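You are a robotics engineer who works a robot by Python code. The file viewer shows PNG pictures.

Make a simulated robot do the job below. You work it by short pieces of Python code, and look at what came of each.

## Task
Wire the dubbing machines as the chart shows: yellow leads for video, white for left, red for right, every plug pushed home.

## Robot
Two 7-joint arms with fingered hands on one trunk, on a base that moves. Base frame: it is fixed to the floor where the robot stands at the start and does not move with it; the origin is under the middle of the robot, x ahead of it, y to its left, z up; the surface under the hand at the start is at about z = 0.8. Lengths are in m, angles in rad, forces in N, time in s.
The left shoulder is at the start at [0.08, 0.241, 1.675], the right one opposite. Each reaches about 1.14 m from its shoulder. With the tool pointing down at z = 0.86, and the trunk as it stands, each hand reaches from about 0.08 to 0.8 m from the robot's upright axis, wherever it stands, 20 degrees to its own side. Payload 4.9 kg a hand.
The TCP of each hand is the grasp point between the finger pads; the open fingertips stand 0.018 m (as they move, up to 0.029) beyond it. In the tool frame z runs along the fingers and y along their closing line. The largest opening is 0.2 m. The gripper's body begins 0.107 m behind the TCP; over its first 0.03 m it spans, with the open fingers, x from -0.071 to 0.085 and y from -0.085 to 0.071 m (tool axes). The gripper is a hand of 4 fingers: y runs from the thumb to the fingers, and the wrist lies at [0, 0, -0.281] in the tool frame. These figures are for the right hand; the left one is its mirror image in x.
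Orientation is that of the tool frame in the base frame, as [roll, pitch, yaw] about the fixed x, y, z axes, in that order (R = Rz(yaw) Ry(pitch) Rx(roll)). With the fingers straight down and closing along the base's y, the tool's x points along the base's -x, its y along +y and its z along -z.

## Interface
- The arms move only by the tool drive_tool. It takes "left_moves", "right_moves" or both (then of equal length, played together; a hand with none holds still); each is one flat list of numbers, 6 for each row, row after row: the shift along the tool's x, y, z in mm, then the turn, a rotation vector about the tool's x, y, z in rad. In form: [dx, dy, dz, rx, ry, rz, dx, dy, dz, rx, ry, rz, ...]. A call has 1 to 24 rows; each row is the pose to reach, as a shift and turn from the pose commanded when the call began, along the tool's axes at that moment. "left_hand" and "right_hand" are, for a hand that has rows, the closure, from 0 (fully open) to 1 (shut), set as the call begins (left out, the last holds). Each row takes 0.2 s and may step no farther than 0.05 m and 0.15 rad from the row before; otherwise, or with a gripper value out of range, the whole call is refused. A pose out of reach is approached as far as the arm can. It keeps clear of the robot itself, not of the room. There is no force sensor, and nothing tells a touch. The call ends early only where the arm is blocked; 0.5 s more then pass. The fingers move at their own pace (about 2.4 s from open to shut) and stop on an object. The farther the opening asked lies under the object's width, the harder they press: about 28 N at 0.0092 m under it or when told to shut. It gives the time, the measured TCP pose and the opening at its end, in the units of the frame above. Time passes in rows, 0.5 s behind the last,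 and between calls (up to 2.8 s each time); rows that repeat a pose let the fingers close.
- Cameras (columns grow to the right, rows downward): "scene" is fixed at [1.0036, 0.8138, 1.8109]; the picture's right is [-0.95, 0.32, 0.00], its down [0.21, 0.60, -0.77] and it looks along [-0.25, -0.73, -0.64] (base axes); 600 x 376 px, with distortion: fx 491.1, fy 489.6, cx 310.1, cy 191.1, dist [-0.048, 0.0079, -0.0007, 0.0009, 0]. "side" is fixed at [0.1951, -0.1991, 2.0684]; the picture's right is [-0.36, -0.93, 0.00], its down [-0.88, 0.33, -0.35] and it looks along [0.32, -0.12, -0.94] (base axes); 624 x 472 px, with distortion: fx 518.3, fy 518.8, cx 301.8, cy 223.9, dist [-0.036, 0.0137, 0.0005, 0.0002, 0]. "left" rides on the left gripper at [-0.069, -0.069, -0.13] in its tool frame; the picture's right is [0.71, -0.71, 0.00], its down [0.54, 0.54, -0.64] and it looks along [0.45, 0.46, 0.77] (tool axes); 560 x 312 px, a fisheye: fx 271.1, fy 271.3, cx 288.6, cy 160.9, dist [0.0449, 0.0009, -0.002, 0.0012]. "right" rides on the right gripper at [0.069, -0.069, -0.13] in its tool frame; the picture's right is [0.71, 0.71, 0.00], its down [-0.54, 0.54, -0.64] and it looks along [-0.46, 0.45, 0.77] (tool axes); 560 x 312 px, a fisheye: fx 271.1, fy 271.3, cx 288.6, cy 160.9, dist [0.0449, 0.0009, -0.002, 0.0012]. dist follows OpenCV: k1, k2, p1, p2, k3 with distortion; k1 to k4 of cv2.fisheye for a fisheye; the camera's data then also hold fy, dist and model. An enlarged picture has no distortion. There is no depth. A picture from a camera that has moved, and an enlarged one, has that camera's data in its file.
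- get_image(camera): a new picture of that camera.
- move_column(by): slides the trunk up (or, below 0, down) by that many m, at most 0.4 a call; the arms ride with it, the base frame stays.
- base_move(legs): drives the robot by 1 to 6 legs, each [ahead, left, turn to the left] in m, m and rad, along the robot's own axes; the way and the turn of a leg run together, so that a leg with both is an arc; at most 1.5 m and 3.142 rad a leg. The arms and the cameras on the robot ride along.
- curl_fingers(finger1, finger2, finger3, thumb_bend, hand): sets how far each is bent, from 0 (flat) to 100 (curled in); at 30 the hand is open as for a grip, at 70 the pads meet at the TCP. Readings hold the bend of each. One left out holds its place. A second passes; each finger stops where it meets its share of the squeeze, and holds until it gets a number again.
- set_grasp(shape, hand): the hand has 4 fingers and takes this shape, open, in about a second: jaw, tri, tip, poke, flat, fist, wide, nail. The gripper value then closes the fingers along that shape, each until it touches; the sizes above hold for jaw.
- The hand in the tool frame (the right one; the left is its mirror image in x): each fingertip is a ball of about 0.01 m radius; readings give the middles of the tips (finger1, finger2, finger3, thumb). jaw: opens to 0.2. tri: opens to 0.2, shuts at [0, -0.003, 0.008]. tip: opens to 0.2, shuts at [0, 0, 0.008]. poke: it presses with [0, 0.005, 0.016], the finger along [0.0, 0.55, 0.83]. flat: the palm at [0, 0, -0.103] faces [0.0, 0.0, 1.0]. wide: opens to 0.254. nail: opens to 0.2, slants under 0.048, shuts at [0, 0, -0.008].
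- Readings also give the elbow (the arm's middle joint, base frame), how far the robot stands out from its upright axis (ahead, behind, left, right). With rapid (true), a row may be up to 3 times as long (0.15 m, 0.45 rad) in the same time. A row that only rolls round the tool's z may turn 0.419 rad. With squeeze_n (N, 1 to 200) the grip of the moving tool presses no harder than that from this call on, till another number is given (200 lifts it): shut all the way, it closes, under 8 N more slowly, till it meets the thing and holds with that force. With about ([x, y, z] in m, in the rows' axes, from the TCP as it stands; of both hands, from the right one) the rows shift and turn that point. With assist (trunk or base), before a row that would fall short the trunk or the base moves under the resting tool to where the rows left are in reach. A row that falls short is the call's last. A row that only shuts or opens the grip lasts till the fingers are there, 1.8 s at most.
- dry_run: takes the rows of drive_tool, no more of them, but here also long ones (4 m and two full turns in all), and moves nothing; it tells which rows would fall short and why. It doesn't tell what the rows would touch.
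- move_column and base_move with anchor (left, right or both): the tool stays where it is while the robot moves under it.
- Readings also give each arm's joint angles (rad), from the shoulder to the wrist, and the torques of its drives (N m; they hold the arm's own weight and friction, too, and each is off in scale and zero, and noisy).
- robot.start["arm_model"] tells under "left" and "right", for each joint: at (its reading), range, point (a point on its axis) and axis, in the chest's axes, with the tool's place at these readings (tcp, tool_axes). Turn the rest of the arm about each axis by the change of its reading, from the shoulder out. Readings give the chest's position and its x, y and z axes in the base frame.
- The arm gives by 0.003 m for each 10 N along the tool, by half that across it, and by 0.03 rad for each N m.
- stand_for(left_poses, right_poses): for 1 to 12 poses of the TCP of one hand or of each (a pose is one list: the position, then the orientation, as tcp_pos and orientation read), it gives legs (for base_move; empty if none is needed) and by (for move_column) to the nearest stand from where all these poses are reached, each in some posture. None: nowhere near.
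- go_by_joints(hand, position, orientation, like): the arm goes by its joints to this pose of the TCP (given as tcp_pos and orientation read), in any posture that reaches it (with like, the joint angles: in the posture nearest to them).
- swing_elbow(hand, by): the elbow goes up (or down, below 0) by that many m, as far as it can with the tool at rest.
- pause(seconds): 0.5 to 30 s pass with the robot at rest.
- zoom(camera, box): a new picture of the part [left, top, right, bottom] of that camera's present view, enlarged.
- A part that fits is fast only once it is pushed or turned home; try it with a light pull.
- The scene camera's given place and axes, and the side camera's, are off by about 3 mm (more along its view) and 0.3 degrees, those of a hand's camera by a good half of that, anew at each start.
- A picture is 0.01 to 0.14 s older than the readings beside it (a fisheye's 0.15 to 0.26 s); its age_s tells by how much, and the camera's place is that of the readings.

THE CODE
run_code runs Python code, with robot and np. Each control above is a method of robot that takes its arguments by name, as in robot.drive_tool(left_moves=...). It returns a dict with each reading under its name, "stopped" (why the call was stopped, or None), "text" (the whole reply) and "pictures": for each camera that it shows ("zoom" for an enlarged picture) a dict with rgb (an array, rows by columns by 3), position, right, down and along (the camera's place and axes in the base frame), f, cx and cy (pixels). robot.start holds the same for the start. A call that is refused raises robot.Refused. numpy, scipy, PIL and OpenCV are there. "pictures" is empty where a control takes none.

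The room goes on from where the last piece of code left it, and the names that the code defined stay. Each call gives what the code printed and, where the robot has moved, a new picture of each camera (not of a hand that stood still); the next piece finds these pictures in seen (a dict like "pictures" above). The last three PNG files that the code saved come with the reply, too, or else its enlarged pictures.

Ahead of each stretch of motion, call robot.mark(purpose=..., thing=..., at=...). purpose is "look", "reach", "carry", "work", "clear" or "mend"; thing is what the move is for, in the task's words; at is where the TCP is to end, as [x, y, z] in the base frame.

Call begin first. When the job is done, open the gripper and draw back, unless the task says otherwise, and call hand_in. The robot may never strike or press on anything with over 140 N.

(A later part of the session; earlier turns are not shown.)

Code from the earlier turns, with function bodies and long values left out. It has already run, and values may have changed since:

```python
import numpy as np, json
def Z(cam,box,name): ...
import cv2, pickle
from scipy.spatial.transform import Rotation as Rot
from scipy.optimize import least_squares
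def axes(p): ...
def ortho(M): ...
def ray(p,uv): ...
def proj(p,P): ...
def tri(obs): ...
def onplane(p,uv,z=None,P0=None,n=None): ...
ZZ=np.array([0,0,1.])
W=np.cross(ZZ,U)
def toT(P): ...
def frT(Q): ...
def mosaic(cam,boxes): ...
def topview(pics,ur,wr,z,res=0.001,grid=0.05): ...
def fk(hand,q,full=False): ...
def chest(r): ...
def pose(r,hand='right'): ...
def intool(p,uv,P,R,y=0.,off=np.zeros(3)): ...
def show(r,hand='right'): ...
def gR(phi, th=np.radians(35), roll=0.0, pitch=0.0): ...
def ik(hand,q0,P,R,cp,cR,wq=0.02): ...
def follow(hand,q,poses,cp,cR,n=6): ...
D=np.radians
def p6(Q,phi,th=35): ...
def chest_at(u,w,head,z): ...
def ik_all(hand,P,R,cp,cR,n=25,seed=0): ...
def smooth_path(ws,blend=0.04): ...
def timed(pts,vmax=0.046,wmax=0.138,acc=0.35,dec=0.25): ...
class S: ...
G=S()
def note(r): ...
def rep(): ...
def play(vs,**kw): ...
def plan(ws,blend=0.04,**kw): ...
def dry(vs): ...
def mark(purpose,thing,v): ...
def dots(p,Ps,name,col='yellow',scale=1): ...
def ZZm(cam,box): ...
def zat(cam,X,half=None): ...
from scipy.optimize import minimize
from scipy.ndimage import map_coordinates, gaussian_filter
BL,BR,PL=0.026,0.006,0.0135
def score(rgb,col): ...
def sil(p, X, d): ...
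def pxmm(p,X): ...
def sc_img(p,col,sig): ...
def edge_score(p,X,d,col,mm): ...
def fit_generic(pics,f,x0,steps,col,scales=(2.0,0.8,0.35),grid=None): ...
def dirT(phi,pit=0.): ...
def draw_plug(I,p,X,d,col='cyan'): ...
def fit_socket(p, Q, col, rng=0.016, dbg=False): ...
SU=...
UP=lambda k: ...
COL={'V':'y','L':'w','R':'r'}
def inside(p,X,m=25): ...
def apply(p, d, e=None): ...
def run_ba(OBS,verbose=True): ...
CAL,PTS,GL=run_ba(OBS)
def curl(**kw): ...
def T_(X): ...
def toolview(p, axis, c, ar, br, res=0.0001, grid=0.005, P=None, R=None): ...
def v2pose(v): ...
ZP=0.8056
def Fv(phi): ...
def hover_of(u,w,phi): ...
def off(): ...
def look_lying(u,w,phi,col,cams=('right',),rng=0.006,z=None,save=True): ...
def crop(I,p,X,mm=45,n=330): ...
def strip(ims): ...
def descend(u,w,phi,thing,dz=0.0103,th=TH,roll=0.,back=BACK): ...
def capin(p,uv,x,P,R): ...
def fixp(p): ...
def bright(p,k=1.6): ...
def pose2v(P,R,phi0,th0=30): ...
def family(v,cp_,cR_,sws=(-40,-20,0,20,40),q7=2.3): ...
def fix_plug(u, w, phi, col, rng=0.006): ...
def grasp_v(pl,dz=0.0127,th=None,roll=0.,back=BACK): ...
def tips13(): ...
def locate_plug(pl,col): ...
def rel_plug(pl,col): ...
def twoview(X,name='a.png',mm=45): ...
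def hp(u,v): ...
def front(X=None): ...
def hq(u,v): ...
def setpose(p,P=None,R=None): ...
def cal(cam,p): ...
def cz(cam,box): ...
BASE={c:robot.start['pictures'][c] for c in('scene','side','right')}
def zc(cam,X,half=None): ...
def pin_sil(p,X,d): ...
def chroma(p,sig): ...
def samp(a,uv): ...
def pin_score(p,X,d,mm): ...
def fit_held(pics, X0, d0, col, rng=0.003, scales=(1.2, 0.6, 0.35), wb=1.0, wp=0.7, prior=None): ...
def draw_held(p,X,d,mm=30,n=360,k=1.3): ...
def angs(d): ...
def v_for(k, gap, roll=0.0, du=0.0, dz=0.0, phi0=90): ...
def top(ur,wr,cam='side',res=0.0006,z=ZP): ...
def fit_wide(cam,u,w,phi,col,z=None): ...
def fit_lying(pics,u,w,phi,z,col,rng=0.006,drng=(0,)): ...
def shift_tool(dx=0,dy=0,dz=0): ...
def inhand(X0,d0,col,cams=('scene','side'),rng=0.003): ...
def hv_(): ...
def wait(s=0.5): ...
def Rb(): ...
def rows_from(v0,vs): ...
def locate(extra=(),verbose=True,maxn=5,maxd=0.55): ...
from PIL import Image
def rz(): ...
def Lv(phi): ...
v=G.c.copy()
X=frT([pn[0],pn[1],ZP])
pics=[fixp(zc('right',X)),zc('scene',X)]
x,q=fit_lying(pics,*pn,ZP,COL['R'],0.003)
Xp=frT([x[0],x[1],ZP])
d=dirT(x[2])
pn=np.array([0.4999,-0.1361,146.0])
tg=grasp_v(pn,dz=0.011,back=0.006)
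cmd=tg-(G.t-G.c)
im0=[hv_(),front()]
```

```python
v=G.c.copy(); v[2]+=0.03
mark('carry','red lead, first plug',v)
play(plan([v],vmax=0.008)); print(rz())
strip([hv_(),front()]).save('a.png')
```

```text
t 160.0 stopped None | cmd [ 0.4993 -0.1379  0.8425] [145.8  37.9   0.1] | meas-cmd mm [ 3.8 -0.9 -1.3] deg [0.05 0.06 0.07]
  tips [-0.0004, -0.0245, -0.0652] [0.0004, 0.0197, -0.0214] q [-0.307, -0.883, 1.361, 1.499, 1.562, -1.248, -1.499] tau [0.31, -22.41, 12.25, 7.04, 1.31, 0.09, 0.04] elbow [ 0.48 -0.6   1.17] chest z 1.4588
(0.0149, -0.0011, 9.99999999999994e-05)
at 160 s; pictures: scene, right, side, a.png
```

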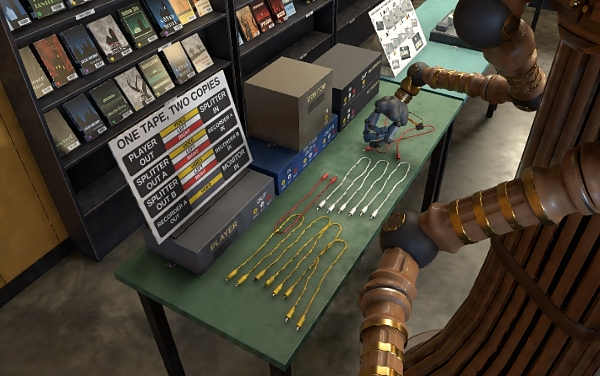

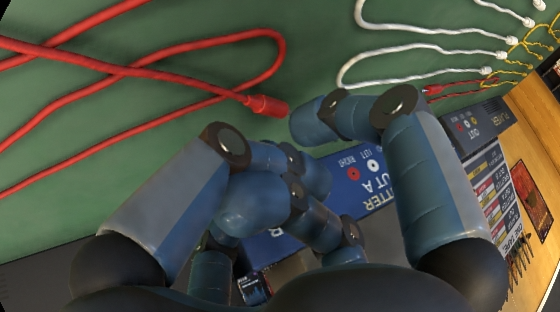

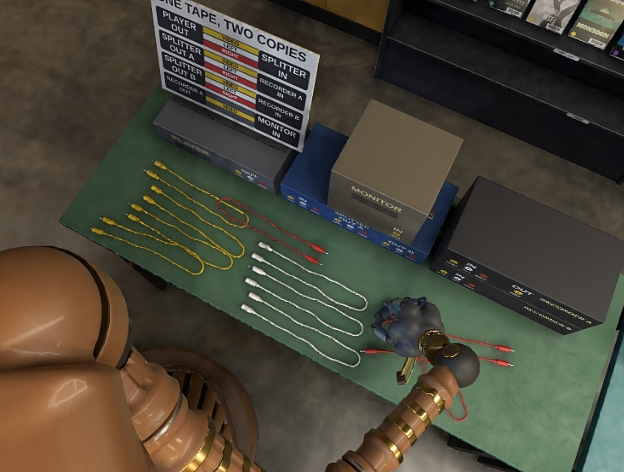

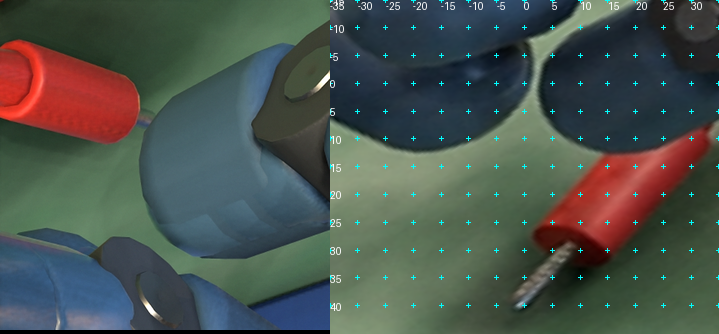

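```python
def set_cp(z):
    P,R=v2pose(G.c); G.cp=np.array([0,0,z]); G.c=pose2v(P,R,G.c[3]); G.m=pose2v(G.P,G.R,G.c[3])
set_cp(-0.0012)
locate()
X=frT([pn[0],pn[1],ZP])
p=fixp(zc('right',X)); x,q=fit_lying([p],*pn,ZP,COL['R'],0.003); print(x,q)
pn=x
tg=grasp_v(pn,dz=0.0108,back=0.004)
cmd=tg-(G.t-G.c); cmd[3:]=[pn[2]-0.1,37.9,0.1]
print(cmd)
mark('mend','red lead, first plug',cmd)
play(plan([cmd],vmax=0.012)); print(rz())
locate()
print('lateral',np.round(np.cross(Fv(pn[2]),(G.t-tg)[:3])[2]*1000,2),np.round((G.t-tg)[:3]*1000,1))
im0=[hv_(),front()]
curl(finger1=100,finger3=100); print(rz(),G.r['right_joint torques'])
strip(im0+[hv_(),front()]).save('a.png')
```

```text
locate ['SA_R', 'SA_L'] true-meas [0.7 0.6 0.2] true-cmd [ 4.4 -0.3 -1.1] [0.01 0.08 0.07] res mm 0.07
[  0.4991  -0.1351 146.7403] 0.7588001489639282
[  0.498   -0.137    0.8115 146.6403  37.9      0.1   ]
t 161.7 stopped None | cmd [ 0.498  -0.137   0.8115] [146.6  37.9   0.1] | meas-cmd mm [ 5.  -0.7 -0.5] deg [0.13 0.24 0.07]
  tips [-0.0005, -0.0251, -0.0655] [0.0001, 0.0202, -0.0243] q [-0.335, -0.862, 1.363, 1.421, 1.567, -1.244, -1.566] tau [0.29, -22.57, 10.23, 6.04, 0.33, 0.13, 0.13] elbow [ 0.48 -0.59  1.16] chest z 1.4591
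(0.013600000000000001, -0.0013, 0.0006000000000000007)
locate ['SA_R', 'SA_L'] true-meas [-0.2 -0.2  0. ] true-cmd [ 4.9 -0.9 -0.5] [0.15 0.24 0.07] res mm 0.06
lateral 0.25 [ 0.4 -0.6  0.7]
t 162.6 bend [72.0, 100.0, 72.0, 87.0] tips [[0.0119, 0.0005, -0.0011], [0.001, -0.0242, -0.0645], [-0.0122, 0.0008, -0.0018], [0.0006, 0.0212, -0.0228]] None
(0.012050000000000002, -0.00145, -0.00014999999999999996) [-0.08, -22.26, 10.38, 6.18, 0.59, 0.12, 0.1]
at 163 s; pictures: scene, right, side, a.png
```

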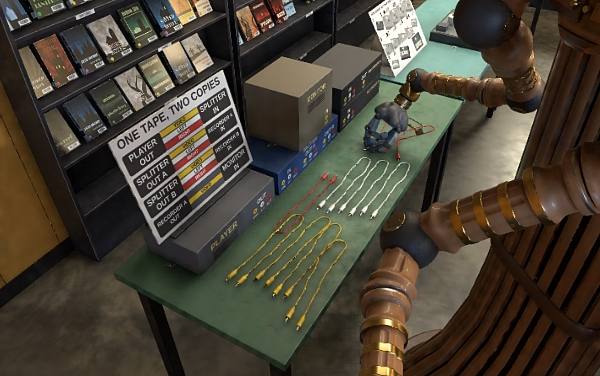

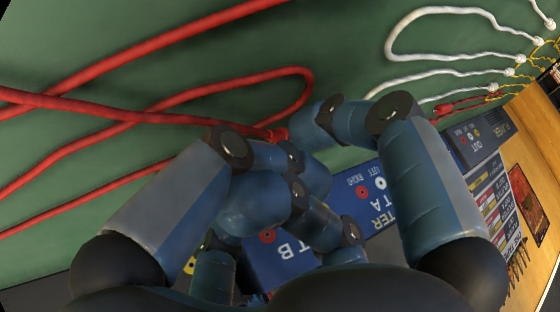

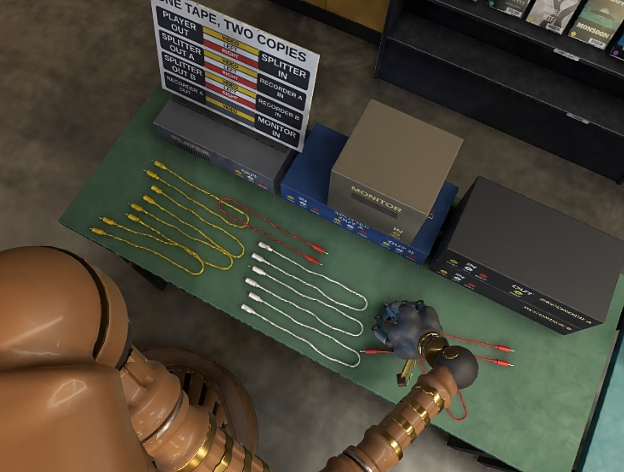

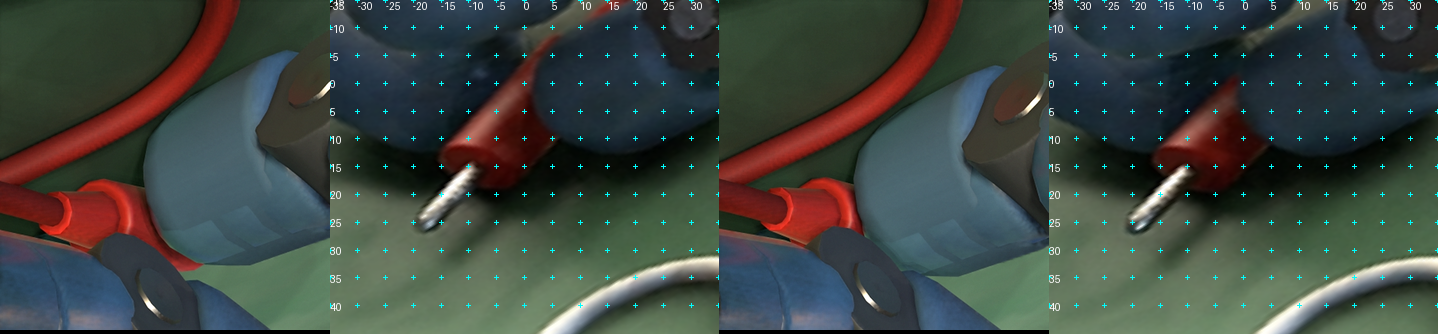

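```python
v=G.c.copy(); v[2]+=0.03
mark('carry','red lead, first plug',v)
play(plan([v],vmax=0.008)); print(rz())
strip([hv_(),front()]).save('a.png')
```

```text
t 164.6 stopped None | cmd [ 0.498  -0.137   0.8415] [146.6  37.9   0.1] | meas-cmd mm [ 6.2 -0.9 -1.9] deg [0.19 0.24 0.07]
  tips [-0.0005, -0.0255, -0.0657] [0.0003, 0.0196, -0.024] q [-0.316, -0.89, 1.372, 1.489, 1.573, -1.267, -1.517] tau [-0.07, -23.48, 12.38, 7.0, 1.35, 0.02, 0.04] elbow [ 0.48 -0.6   1.17] chest z 1.4594
(0.0119, -0.00135, 0.0003000000000000008)
at 165 s; pictures: scene, right, side, a.png
```

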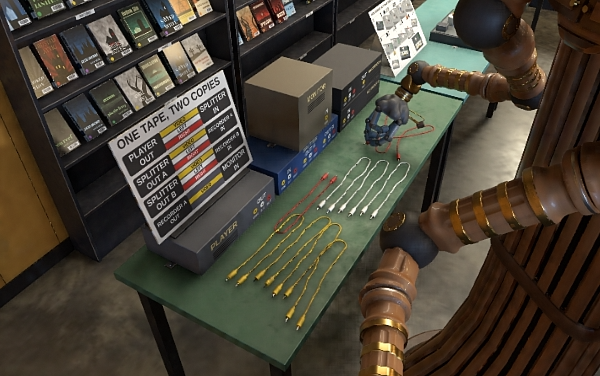

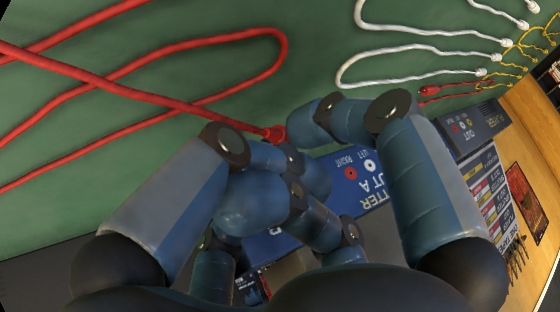

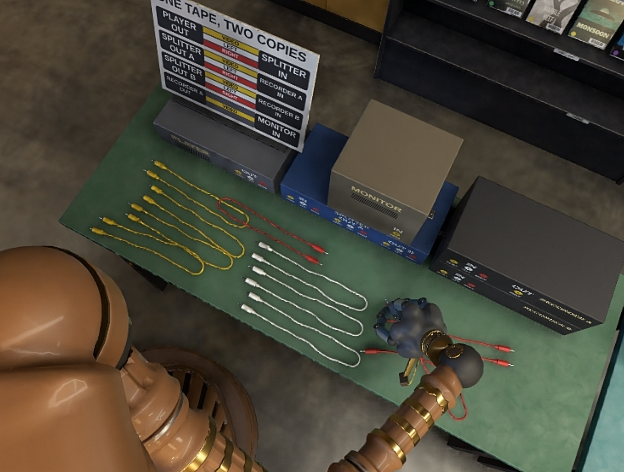

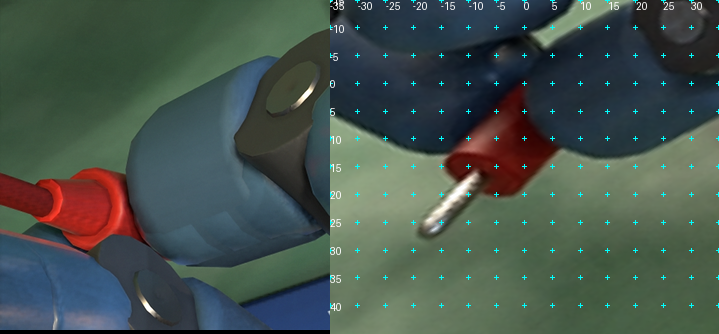

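```python
locate()
X0=frT([pn[0],pn[1],ZP+0.031]); d0=dirT(pn[2],-8)
pics=[fixp(zc('right',X0)),zc('scene',X0+d0*0.013),zc('side',X0+d0*0.013)]
Xh,dh,q=fit_held(pics[:2],X0,d0,COL['R'],rng=0.003)
print(toT(Xh),angs(dh),q,'tool',np.round(G.tR.T@(Xh-G.tP)*1000,1),np.round(G.tR.T@dh,3), 'pinch',G.t)
strip([draw_held(p,Xh,dh,mm=40) for p in pics]).save('a.png')
Image.fromarray(bright(pics[0],1.3)['rgb']).save('b.png')
```

```text
locate ['SA_R', 'SA_L'] true-meas [-0.5 -0.6 -0.3] true-cmd [ 5.6 -1.5 -2.2] [0.23 0.23 0.08] res mm 0.07
[ 0.5004 -0.1376  0.8333] [145.   -0.6] [(np.float32(0.15), np.float32(0.04)), (np.float32(0.16), np.float32(0.44))] tool [ 1.1 -1.2  5.6] [-0.033  0.78   0.625] pinch [  0.5037  -0.1385   0.8394 146.8733  38.1264   0.1798]
at 165 s; pictures: a.png, b.png
```

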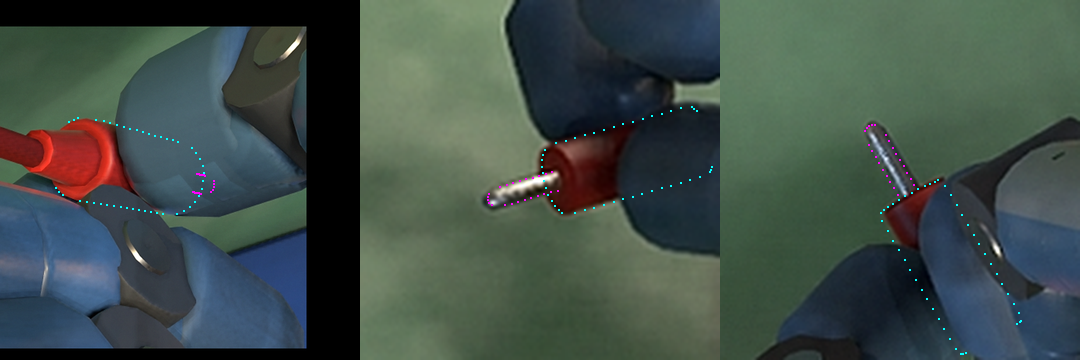

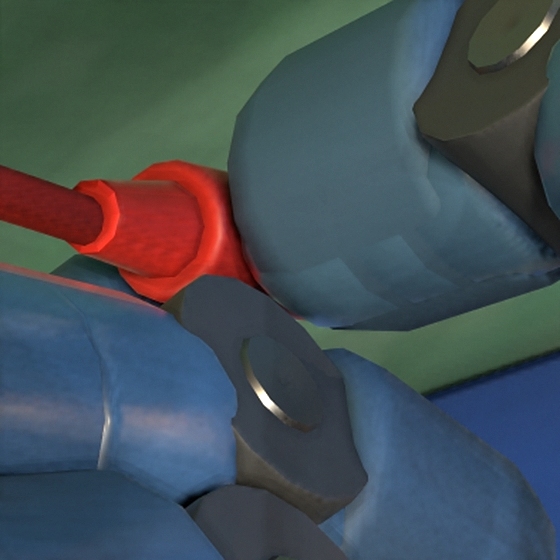

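```python
Xh,dh,q=fit_held(pics,Xh,dh,COL['R'],rng=0.0015)
print(toT(Xh),angs(dh),q,'tool',np.round(G.tR.T@(Xh-G.tP)*1000,1),np.round(G.tR.T@dh,3))
G.Xt=G.tR.T@(Xh-G.tP); G.dt=G.tR.T@dh
G.off=G.t-G.c
v=v_for('SB_R',0.02); print(v, G.off)
cmd=v-np.r_[G.off[:3],0,0,0]
vs=plan([cmd],vmax=0.025,wmax=0.09)
print(len(vs)); print(dry(vs))
mark('carry','red lead, first plug, to splitter OUT B right',cmd)
play(vs); print(rz())
Xe=G.P+G.R@G.Xt; de=G.R@G.dt
pics=[zc('right',Xe),zc('scene',Xe+de*0.025),zc('side',Xe+de*0.025)]
strip([draw_held(p,Xe,de,mm=60) for p in pics]).save('a.png')
```

```text
[ 0.5002 -0.1368  0.8328] [144.4  -0.9] [(np.float32(0.16), np.float32(0.04)), (np.float32(0.14), np.float32(0.46)), (np.float32(0.07), np.float32(0.37))] tool [ 0.5 -1.   6.4] [-0.043  0.776  0.629]
[ 0.4963 -0.0463  0.8421 92.466  39.0314  0.    ] [ 0.0056 -0.0015 -0.0022  0.233   0.2264  0.0798]
14
14 rows: every row is in reach
right fingertips at the last pose, as now bent (base frame): [[0.415, -0.539, 0.842], [0.365, -0.505, 0.877], [0.398, -0.555, 0.843], [0.407, -0.549, 0.873]]
{'stopped': None, 'text': 'every row is in reach\nright fingertips at the last pose, as now bent (base frame): [[0.415, -0.539, 0.842], [0.365, -0.505, 0.877], [0.398, -0.555, 0.843], [0.407, -0.549, 0.873]]', 'every row is in reach': '', 'right fingertips at the last pose, as now bent (base frame)': [[0.415, -0.539, 0.842], [0.365, -0.505, 0.877], [0.398, -0.555, 0.843], [0.407, -0.549, 0.873]], 'pictures': {}}
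t 167.7 stopped None | cmd [ 0.4906 -0.0448  0.8442] [92.5 39.   0. ] | meas-cmd mm [ 5.1 -0.1 -2. ] deg [ 0.1   0.19 -0.17]
  tips [-0.0005, -0.0255, -0.0657] [0.0003, 0.0196, -0.024] q [-0.079, -0.618, 1.258, 1.805, 0.817, -0.935, -0.38] tau [0.65, -12.97, 9.45, 11.17, 0.4, 1.26, 0.12] elbow [ 0.37 -0.62  1.09] chest z 1.4595
(0.0119, -0.00135, 0.0003000000000000008)
at 168 s; pictures: scene, right, side, a.png
```

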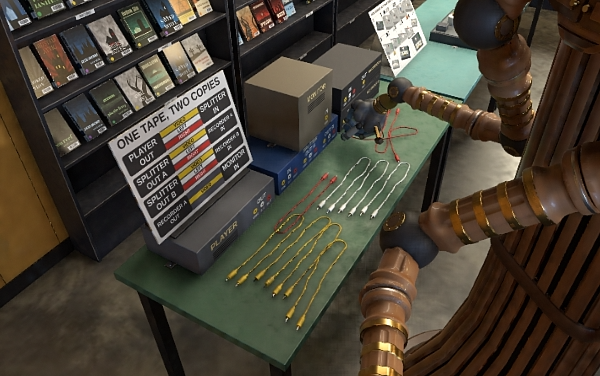

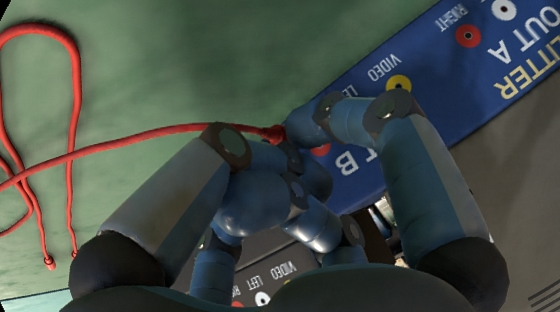

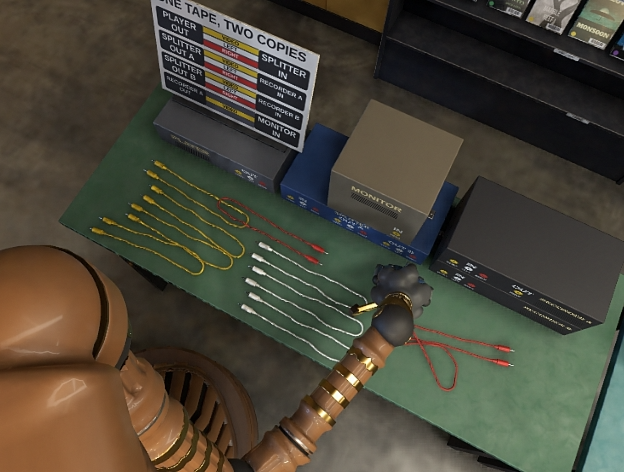

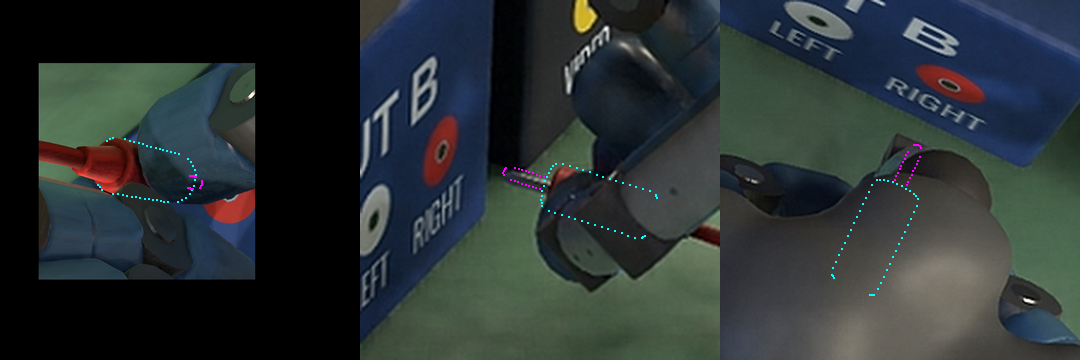

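```python
locate()
Xe=G.tP+G.tR@G.Xt; de=G.tR@G.dt
tip=toT(Xe+de*(BL/2+PL)); print('tip-socket mm',np.round((tip-PTS['SB_R'])*1000,1),angs(de))
pics=[fixp(zc('right',Xe)),zc('scene',Xe+de*0.035,(20,12.5))]
strip([draw_held(pics[0],Xe,de,mm=30,n=600),draw_held(pics[1],Xe+de*0.0,de,mm=50,n=600,k=1.8)]).save('a.png')
Qn,uv,q=fit_socket(pics[1],PTS['SB_R'],COL['R'],rng=0.004); print(Qn-PTS['SB_R'],q)
```

```text
locate ['SA_R'] true-meas [-0.9 -0.4 -0.1] true-cmd [ 4.2 -0.5 -2.1] [ 0.13  0.19 -0.17] res mm 0.04
tip-socket mm [ -1.5 -19.    0.2] [90.1  0.2]
[ 0.0005  0.     -0.0002] 0.6919858455657959
at 168 s; pictures: a.png
```

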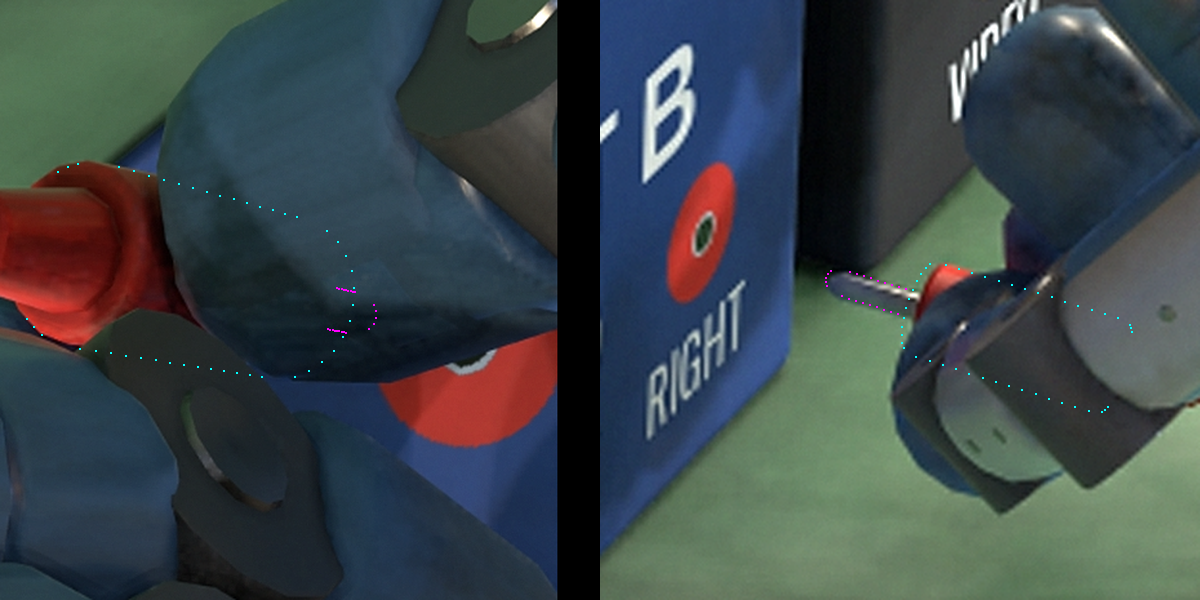

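```python
Qn,uv,q=fit_socket(pics[0],PTS['SB_R'],COL['R'],rng=0.004); print('SB_R in hand cam',np.round((Qn-PTS['SB_R'])*1000,2),q)
p2=fixp(zc('right',frT(PTS['SB_V'])));Qn2,uv,q=fit_socket(p2,PTS['SB_V'],COL['V'],rng=0.004); print('SB_V in hand cam',np.round((Qn2-PTS['SB_V'])*1000,2),q)
Xh,dh,q=fit_held(pics,Xe,de,COL['R'],rng=0.0,scales=(0.6,0.35))
print(np.round((toT(Xh+dh*(BL/2+PL))-PTS['SB_R'])*1000,1),angs(dh),q)
Image.new('RGB',(8,8)).save('a.png')
```

```text
SB_R in hand cam [-1.37  0.    0.19] 0.3575303256511688
SB_V in hand cam [-0.59  0.    0.49] 0.5082851648330688
[ -1.2 -19.1   0.2] [94.2  4.8] [(np.float32(0.09), np.float32(0.16)), (np.float32(0.11), np.float32(0.41))]
at 168 s; pictures: a.png
```

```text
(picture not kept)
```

```python
def ring_fit(p,Q,col,rng=0.004,dbg=False):
    res=0.0001;n=int((rng+0.0115)/res);g=np.arange(-n,n+1)*res
    A,B=np.meshgrid(g,g);Pw=frT(np.stack([Q[0]+A,np.full_like(A,Q[1]),Q[2]+B],-1).reshape(-1,3))
    uv=proj(p,Pw).reshape(len(g),len(g),2).astype(np.float32)
    rgb=cv2.remap(np.ascontiguousarray(p['rgb']),uv[...,0],uv[...,1],cv2.INTER_LINEAR).astype(np.float32)
    R_,G_,B_=rgb[...,0],rgb[...,1],rgb[...,2]
    im={'R':R_-0.5*(G_+B_),'V':0.5*(R_+G_)-B_,'L':np.minimum(R_,G_)}[col]
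    im=cv2.GaussianBlur(im,(0,0),1.2)
    gy,gx=np.gradient(im);mag=np.hypot(gx,gy)
    # edge points by non-maximum suppression
    yy,xx=np.nonzero(mag>0.3*np.percentile(mag,99));ex,ey=gx[yy,xx]/mag[yy,xx],gy[yy,xx]/mag[yy,xx]
    m0=mag[yy,xx];m1=map_coordinates(mag,[yy+ey,xx+ex],order=1);m2=map_coordinates(mag,[yy-ey,xx-ex],order=1)
    k=(m0>=m1)&(m0>=m2);off=0.5*(m2-m1)[k]/np.minimum((m2-2*m0+m1)[k],-1e-6)
    px=(xx[k]+off*ex[k]-n)*res;py=(yy[k]+off*ey[k]-n)*res;ex,ey=ex[k],ey[k]
    gg=np.arange(-rng,rng+1e-9,0.0002);best=(-1,0,0)
    def inl(cx,cy,tol):
        dx,dy=cx-px,cy-py;r=np.hypot(dx,dy)+1e-9
        return (np.abs(r-G.ringR)<tol)&((dx*ex+dy*ey)/r>0.95)
    for cx in gg:
        for cy in gg:
            c=inl(cx,cy,0.00025).sum()
            if c>best[0]: best=(c,cx,cy)
    c=np.array(best[1:])
    for it in range(3):
        k=inl(*c,0.0003)
        if k.sum()<20: return Q,proj(p,frT(Q))[0],0.
        c=least_squares(lambda c:(np.hypot(c[0]-px[k],c[1]-py[k])-G.ringR)*1000,c,x_scale=0.001).x
    cov=len(set((np.arctan2(py[k]-c[1],px[k]-c[0])//D(10)).astype(int)))/36
    Qn=np.array([Q[0]+c[0],Q[1],Q[2]+c[1]])
    if dbg: print('radius',np.hypot(c[0]-px[k],c[1]-py[k]).mean(),np.hypot(c[0]-px[k],c[1]-py[k]).std())
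    return Qn,proj(p,frT(Qn))[0],cov
for k in ['SB_R','SB_V','SA_R','SA_L','RA_L']:
    Xk=frT(PTS[k]);p=fixp(zc('right',Xk));Qn,uv,q=ring_fit(p,PTS[k],k[-1],dbg=True);print(k,np.round((Qn-PTS[k])*1000,2),q,np.round((PTS[k]-toT(p['position']))*1000))
Image.new('RGB',(8,8)).save('a.png')
```

```text
radius 0.009226694923367657 7.632020069456432e-05
SB_R [-1.46  0.    0.17] 0.4722222222222222 [ 63. 187. -62.]
radius 0.009199881006253774 0.00010491066519866286
SB_V [-0.7   0.    0.53] 0.5833333333333334 [ -9. 186. -62.]
radius 0.009190227792097536 0.00011439685985675461
SA_R [0.41 0.   0.01] 0.5555555555555556 [-72. 186. -62.]
radius 0.009195506204527356 0.00012231636528140742
SA_L [0.78 0.   0.26] 0.5555555555555556 [-108.  186.  -62.]
radius 0.00922557669083432 6.107249937827742e-05
RA_L [-1.52  0.    0.66] 0.5833333333333334 [182. 187.  28.]
at 168 s; pictures: a.png
```

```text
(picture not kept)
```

```python
def locate(extra=(),verbose=True,maxn=6,maxd=0.55):
    base=cal('right',BASE['right']);obs=[];cand=[]
    for k in SU:
        if k in G.used: continue
        X=frT(PTS[k]);v=X-base['position']
        if inside(base,X,12) and v@W/np.linalg.norm(v)>0.22 and np.linalg.norm(v)<maxd: cand.append((np.linalg.norm(v),k))
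    for _,k in sorted(cand)[:12]:
        if len(obs)>=maxn: break
        X=frT(PTS[k]);p=zc('right',X)
        Qn,uv,q=ring_fit(p,PTS[k],k[-1],rng=0.006)
        if q>0.33: obs.append((p,uv,X,k))
    for (u,w,ph,col) in extra:
        X=frT([u,w,ZP])
        if not inside(base,X,15): continue
        p=zc('right',X);x,q=fit_lying([p],u,w,ph,ZP,col,0.004)
        if q>0.36: obs.append((p,proj(p,frT([x[0],x[1],ZP]))[0],X,'plug'))
    def res(e):
        Re=Rot.from_rotvec(e[3:]).as_matrix();out=[e[:3]/0.0009,e[3:]/0.002]
        for p,uv,X,k in obs:
            Xl=G.P+Re.T@(X-G.P-e[:3]);dist=(Xl-p['position'])@p['along']
            out.append((proj(p,Xl)[0]-uv)*dist/p['f']/0.00025)
        return np.concatenate(out)
    s=least_squares(res,np.zeros(6),x_scale=0.001,loss='soft_l1',f_scale=2);e=s.x
    G.tP=G.P+e[:3];G.tR=Rot.from_rotvec(e[3:]).as_matrix()@G.R;G.t=pose2v(G.tP,G.tR,G.c[3]);G.e=e;G.obs=obs
    if verbose: print('locate',[o[3] for o in obs],'true-meas',np.round((G.t-G.m)[:3]*1000,1),'true-cmd',np.round((G.t-G.c)[:3]*1000,1),np.round((G.t-G.c)[3:],2),'res mm',np.round(np.abs(s.fun[6:]).max()*0.25,2) if obs else None)
    return G.t
def tip_now(k):
    Xe=G.tP+G.tR@G.Xt; de=G.tR@G.dt
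    e=toT(Xe+de*(BL/2+PL))-PTS[k]; print('tip-socket mm',np.round(e*1000,1),angs(de)); return e,Xe,de
locate(); e,Xe,de=tip_now('SB_R')
v=G.c.copy(); v[:3]+=[0.0009,0.016,-0.0002]
mark('work','red lead, first plug, into splitter OUT B right',v)
play(plan([v],vmax=0.008)); print(rz())
locate(); e,Xe,de=tip_now('SB_R')
pics=[fixp(zc('right',Xe)),zc('scene',Xe+de*0.025,(20,12.5))]
strip([draw_held(pics[0],Xe,de,mm=30,n=600),draw_held(pics[1],Xe+de*0.0,de,mm=30,n=600,k=2.2)]).save('a.png')
```

```text
locate ['SB_V', 'SB_R', 'SA_R', 'RB_V'] true-meas [-0.4 -1.  -0.5] true-cmd [ 4.7 -1.2 -2.5] [0.27 0.19 0.04] res mm 2.34
tip-socket mm [ -1.1 -19.7  -0.3] [90.3  0.2]
t 169.4 stopped None | cmd [ 0.4915 -0.0288  0.844 ] [92.5 39.   0. ] | meas-cmd mm [ 4.9 -1.  -1.5] deg [ 0.16  0.08 -0.17]
  tips [-0.0005, -0.0255, -0.0657] [0.0003, 0.0196, -0.024] q [-0.133, -0.606, 1.3, 1.782, 0.808, -0.941, -0.368] tau [0.77, -12.82, 9.45, 11.26, 0.4, 1.35, 0.08] elbow [ 0.38 -0.61  1.09] chest z 1.4596
(0.01015, -0.0015, 0.00024999999999999935)
locate ['SB_V', 'SA_R', 'RA_V', 'RB_V', 'RB_R'] true-meas [-0.2 -0.3  0.4] true-cmd [ 4.7 -1.4 -1.1] [-0.04  0.07 -0.22] res mm 3.66
tip-socket mm [ 0.  -3.9  0.9] [90.   0.1]
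at 169 s; pictures: scene, right, side, a.png
```

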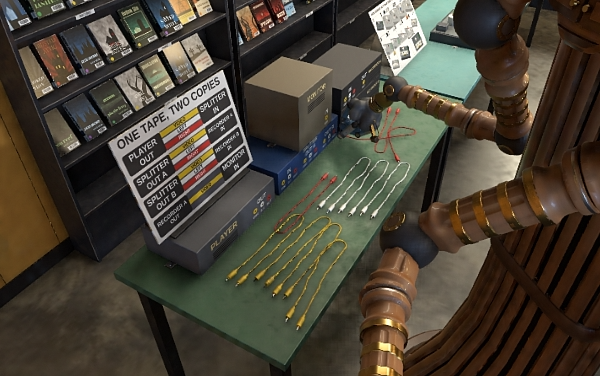

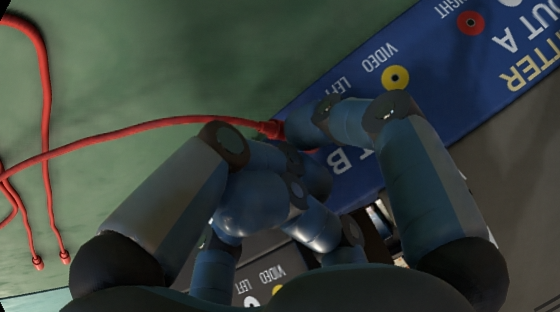

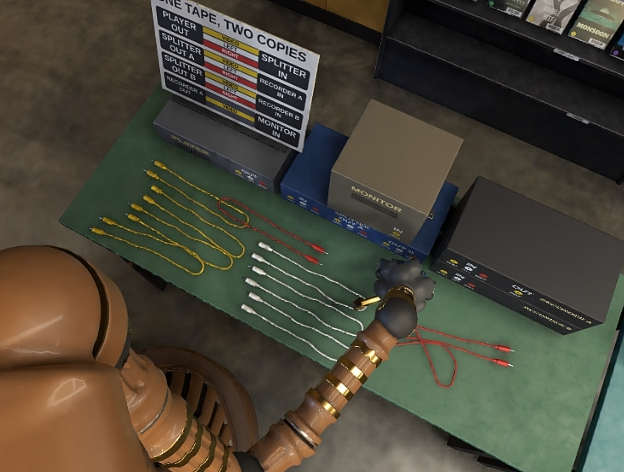

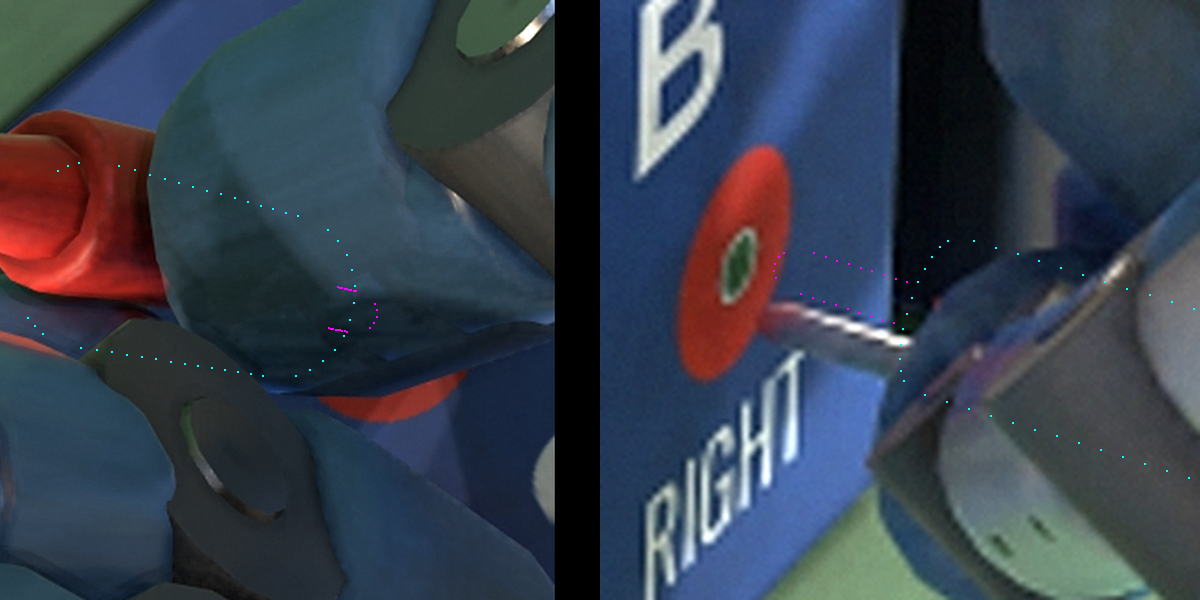

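```python
X0=Xe-ZZ*0.004
pics=[fixp(zc('right',X0-de*0.012)),zc('scene',Xe+de*0.025,(20,12.5))]
def prior(X,d):
    xt=G.tR.T@(X-G.tP); dt=G.tR.T@d
    return 0.02*((xt[0]-0.0005)/0.001)**2+0.02*((dt[0]-G.dt[0])/0.035)**2
Xh,dh,q=fit_held(pics,X0,de,COL['R'],rng=0.0015,prior=prior)
print(np.round((toT(Xh+dh*(BL/2+PL))-PTS['SB_R'])*1000,1),angs(dh),q,'tool',np.round(G.tR.T@(Xh-G.tP)*1000,1),np.round(G.tR.T@dh,3))
strip([draw_held(pics[0],Xh-dh*0.0,dh,mm=40,n=600),draw_held(pics[1],Xh,dh,mm=30,n=600,k=2.2)]).save('a.png')
Image.fromarray(bright(pics[0],1.5)['rgb']).save('b.png')
```

```text
[ 0.1 -2.9 -3.9] [90.9  0.4] [(np.float32(0.23), np.float32(0.1)), (np.float32(0.0), np.float32(0.38))] tool [-0.1 -3.5 10.9] [-0.026  0.781  0.624]
at 169 s; pictures: a.png, b.png
```

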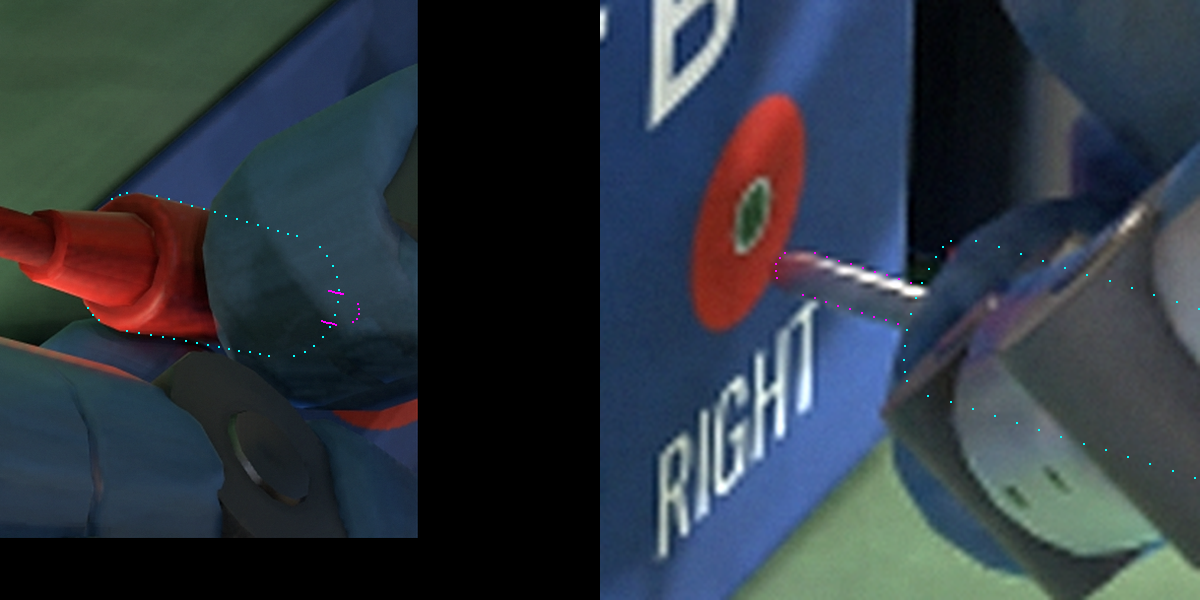

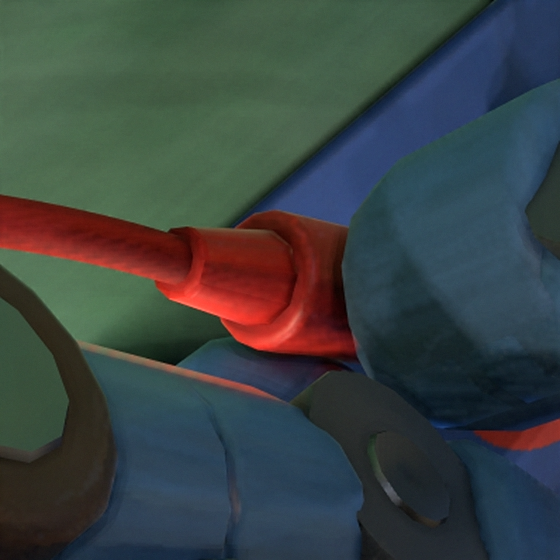

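```python
G.Xt=G.tR.T@(Xh-G.tP); G.dt=G.tR.T@dh
v1=G.c.copy(); v1[:3]+=[0.0,0.0,0.0040]
v2=v1.copy(); v2[1]+=0.009
mark('work','red lead, first plug, into splitter OUT B right',v2)
vs=[v1,v1+(v2-v1)*0.1,v1+(v2-v1)*0.4,v1+(v2-v1)*0.7,v2]
play(vs); print(rz())
locate(); e,Xe,de=tip_now('SB_R')
pics=[fixp(zc('right',Xe-de*0.012)),zc('scene',Xe+de*0.025,(20,12.5))]
strip([draw_held(pics[0],Xe,de,mm=40,n=600),draw_held(pics[1],Xe+de*0.0,de,mm=30,n=600,k=2.2)]).save('a.png')
```

```text
t 170.6 stopped None | cmd [ 0.4915 -0.0198  0.848 ] [92.5 39.   0. ] | meas-cmd mm [ 5.7 -1.8 -1.4] deg [ 0.27  0.02 -0.17]
  tips [-0.0005, -0.0255, -0.0657] [0.0003, 0.0196, -0.024] q [-0.166, -0.604, 1.326, 1.775, 0.803, -0.949, -0.358] tau [-0.54, -12.45, 9.89, 11.55, 0.51, 1.6, 0.14] elbow [ 0.39 -0.6   1.09] chest z 1.4596
(0.010249999999999999, -0.0014, 0.00014999999999999996)
locate ['SB_V', 'SB_L', 'RA_V'] true-meas [ 0.2 -0.3  0.2] true-cmd [ 5.9 -2.1 -1.2] [ 0.24  0.05 -0.13] res mm 0.11
tip-socket mm [ 1.2  5.3 -0.1] [91.2  0.4]
at 171 s; pictures: scene, right, side, a.png
```

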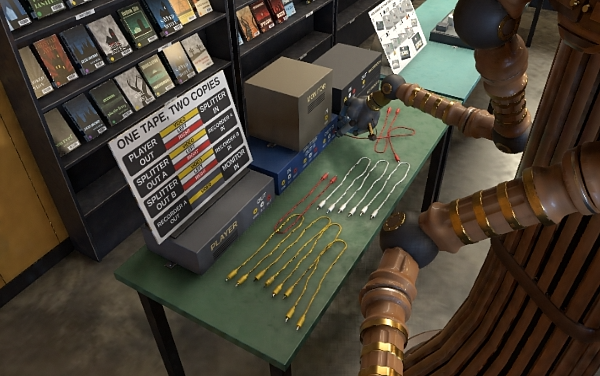

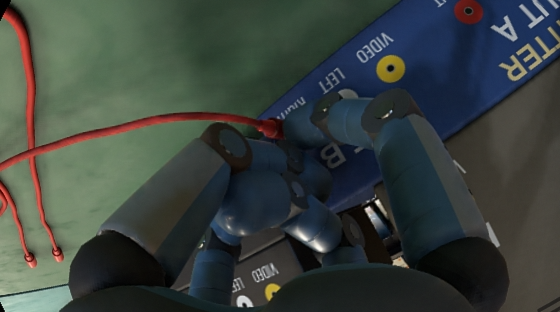

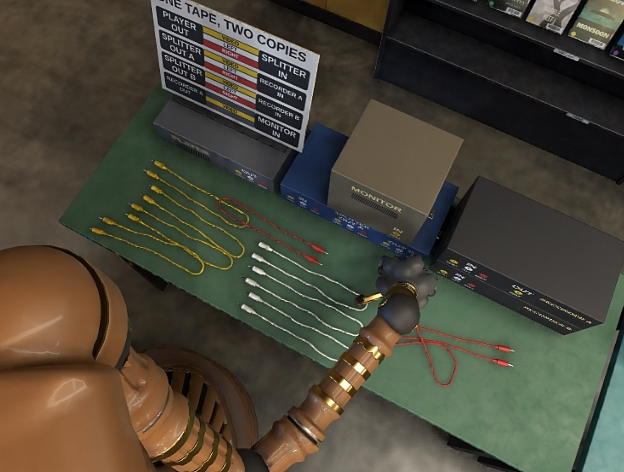

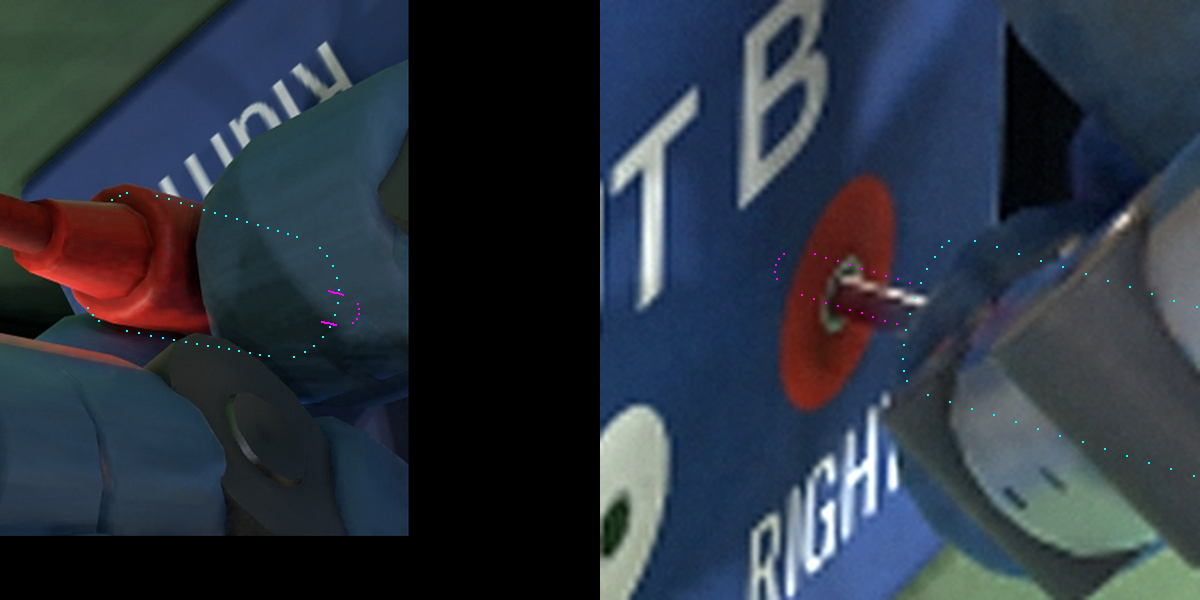

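```python
v1=G.c.copy(); v2=v1.copy(); v2[:3]+=[-0.0006,0.0095,0]
mark('work','red lead, first plug, push home',v2)
play([v1+(v2-v1)*s for s in (0.25,0.5,0.75,1,1)]); print(rz())
locate(); e,Xe,de=tip_now('SB_R')
pics=[fixp(zc('right',Xe-de*0.012)),zc('scene',Xe+de*0.015,(20,12.5))]
Xs=frT(PTS['SB_R'])-W*BL/2
strip([draw_held(pics[0],Xs,W,mm=40,n=600),draw_held(pics[1],Xs,W,mm=30,n=600,k=2.2)]).save('a.png')
```

```text
t 171.8 stopped None | cmd [ 0.4909 -0.0103  0.848 ] [92.5 39.   0. ] | meas-cmd mm [ 5.2 -1.7 -0.6] deg [ 0.1   0.19 -0.29]
  tips [-0.0005, -0.0255, -0.0657] [0.0003, 0.0196, -0.024] q [-0.197, -0.597, 1.349, 1.761, 0.794, -0.949, -0.349] tau [-0.56, -12.36, 8.54, 10.78, 0.47, 1.34, 0.13] elbow [ 0.38 -0.59  1.09] chest z 1.4596
(0.01, -0.00245, 0.0014000000000000002)
locate ['SB_V', 'SB_L', 'RA_V'] true-meas [ 0.5 -0.4 -0.6] true-cmd [ 5.7 -2.1 -1.2] [ 0.08  0.21 -0.25] res mm 0.15
tip-socket mm [ 0.4 14.8  0. ] [91.1  0.6]
at 172 s; pictures: scene, right, side, a.png
```

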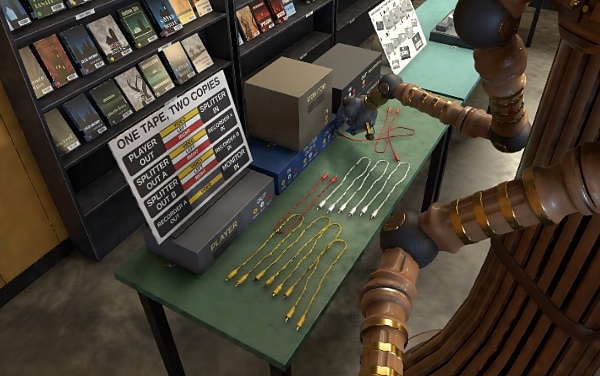

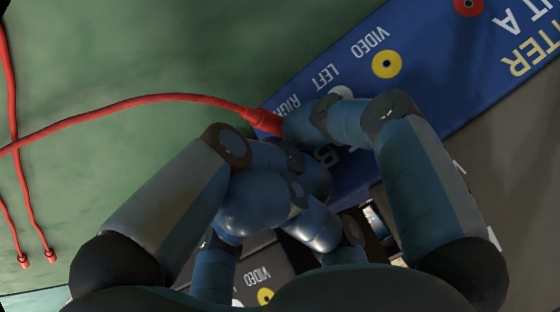

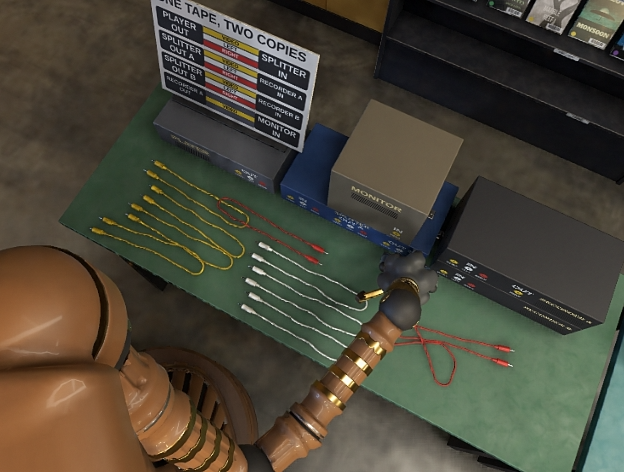

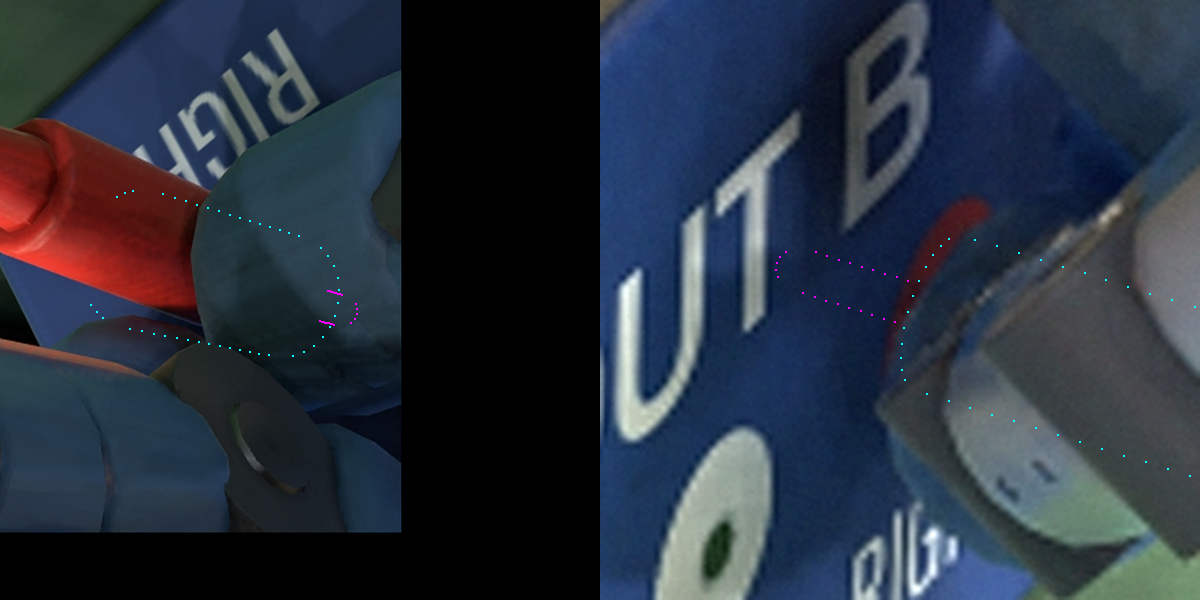

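```python
S=frT(PTS['SB_R'])
p=fixp(zc('right',S-W*0.03))
def fit_socketed(pics,k,col,gaps=(0,0.003,0.006,0.009),pits=(0,6,12),yaws=(0,)):
    S=frT(PTS[k])
    def f(x):
        d=dirT(90+x[2]*3,x[1]*3); return S-d*(BL/2+x[0]*0.001),d
    for p in pics:p.pop('k',None)
    def E(x,mm):
        X,d=f(x); return -sum(edge_score(p,X,d,col,mm) for p in pics)/len(pics)
    c=sorted([np.array([g*1000,pt/3,y/3]) for g in gaps for pt in pits for y in yaws],key=lambda x:E(x,1.2))[:3];best=None
    for x in c:
        for mm in (1.2,0.6,0.3):
            s=minimize(lambda y:E(y,mm),x,method='Nelder-Mead',options=dict(initial_simplex=x+np.vstack([np.zeros(3),np.eye(3)*mm]),xatol=0.03,fatol=2e-4,maxiter=300));x=s.x
        if best is None or s.fun<best[0]: best=(s.fun,x)
    X,d=f(best[1]);print('gap mm %.1f pitch %.1f yaw %.1f score %.2f'%(best[1][0],best[1][1]*3,best[1][2]*3,-best[0]));return X,d
Xh,dh=fit_socketed([p],'SB_R',COL['R'])
I=Image.fromarray(bright(p,1.4)['rgb']);draw_plug(I,p,Xh,dh);I.save('a.png')
z=zc('scene',S-W*0.03,(40,25));I=Image.fromarray(bright(z,1.6)['rgb']);draw_plug(I,z,Xh,dh);I.save('b.png')
print(np.round(G.tR.T@(Xh-G.tP)*1000,1))
```

```text
gap mm 9.1 pitch 12.7 yaw 3.3 score 0.40
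[  0.1 -14.    8.2]
at 172 s; pictures: a.png, b.png
```

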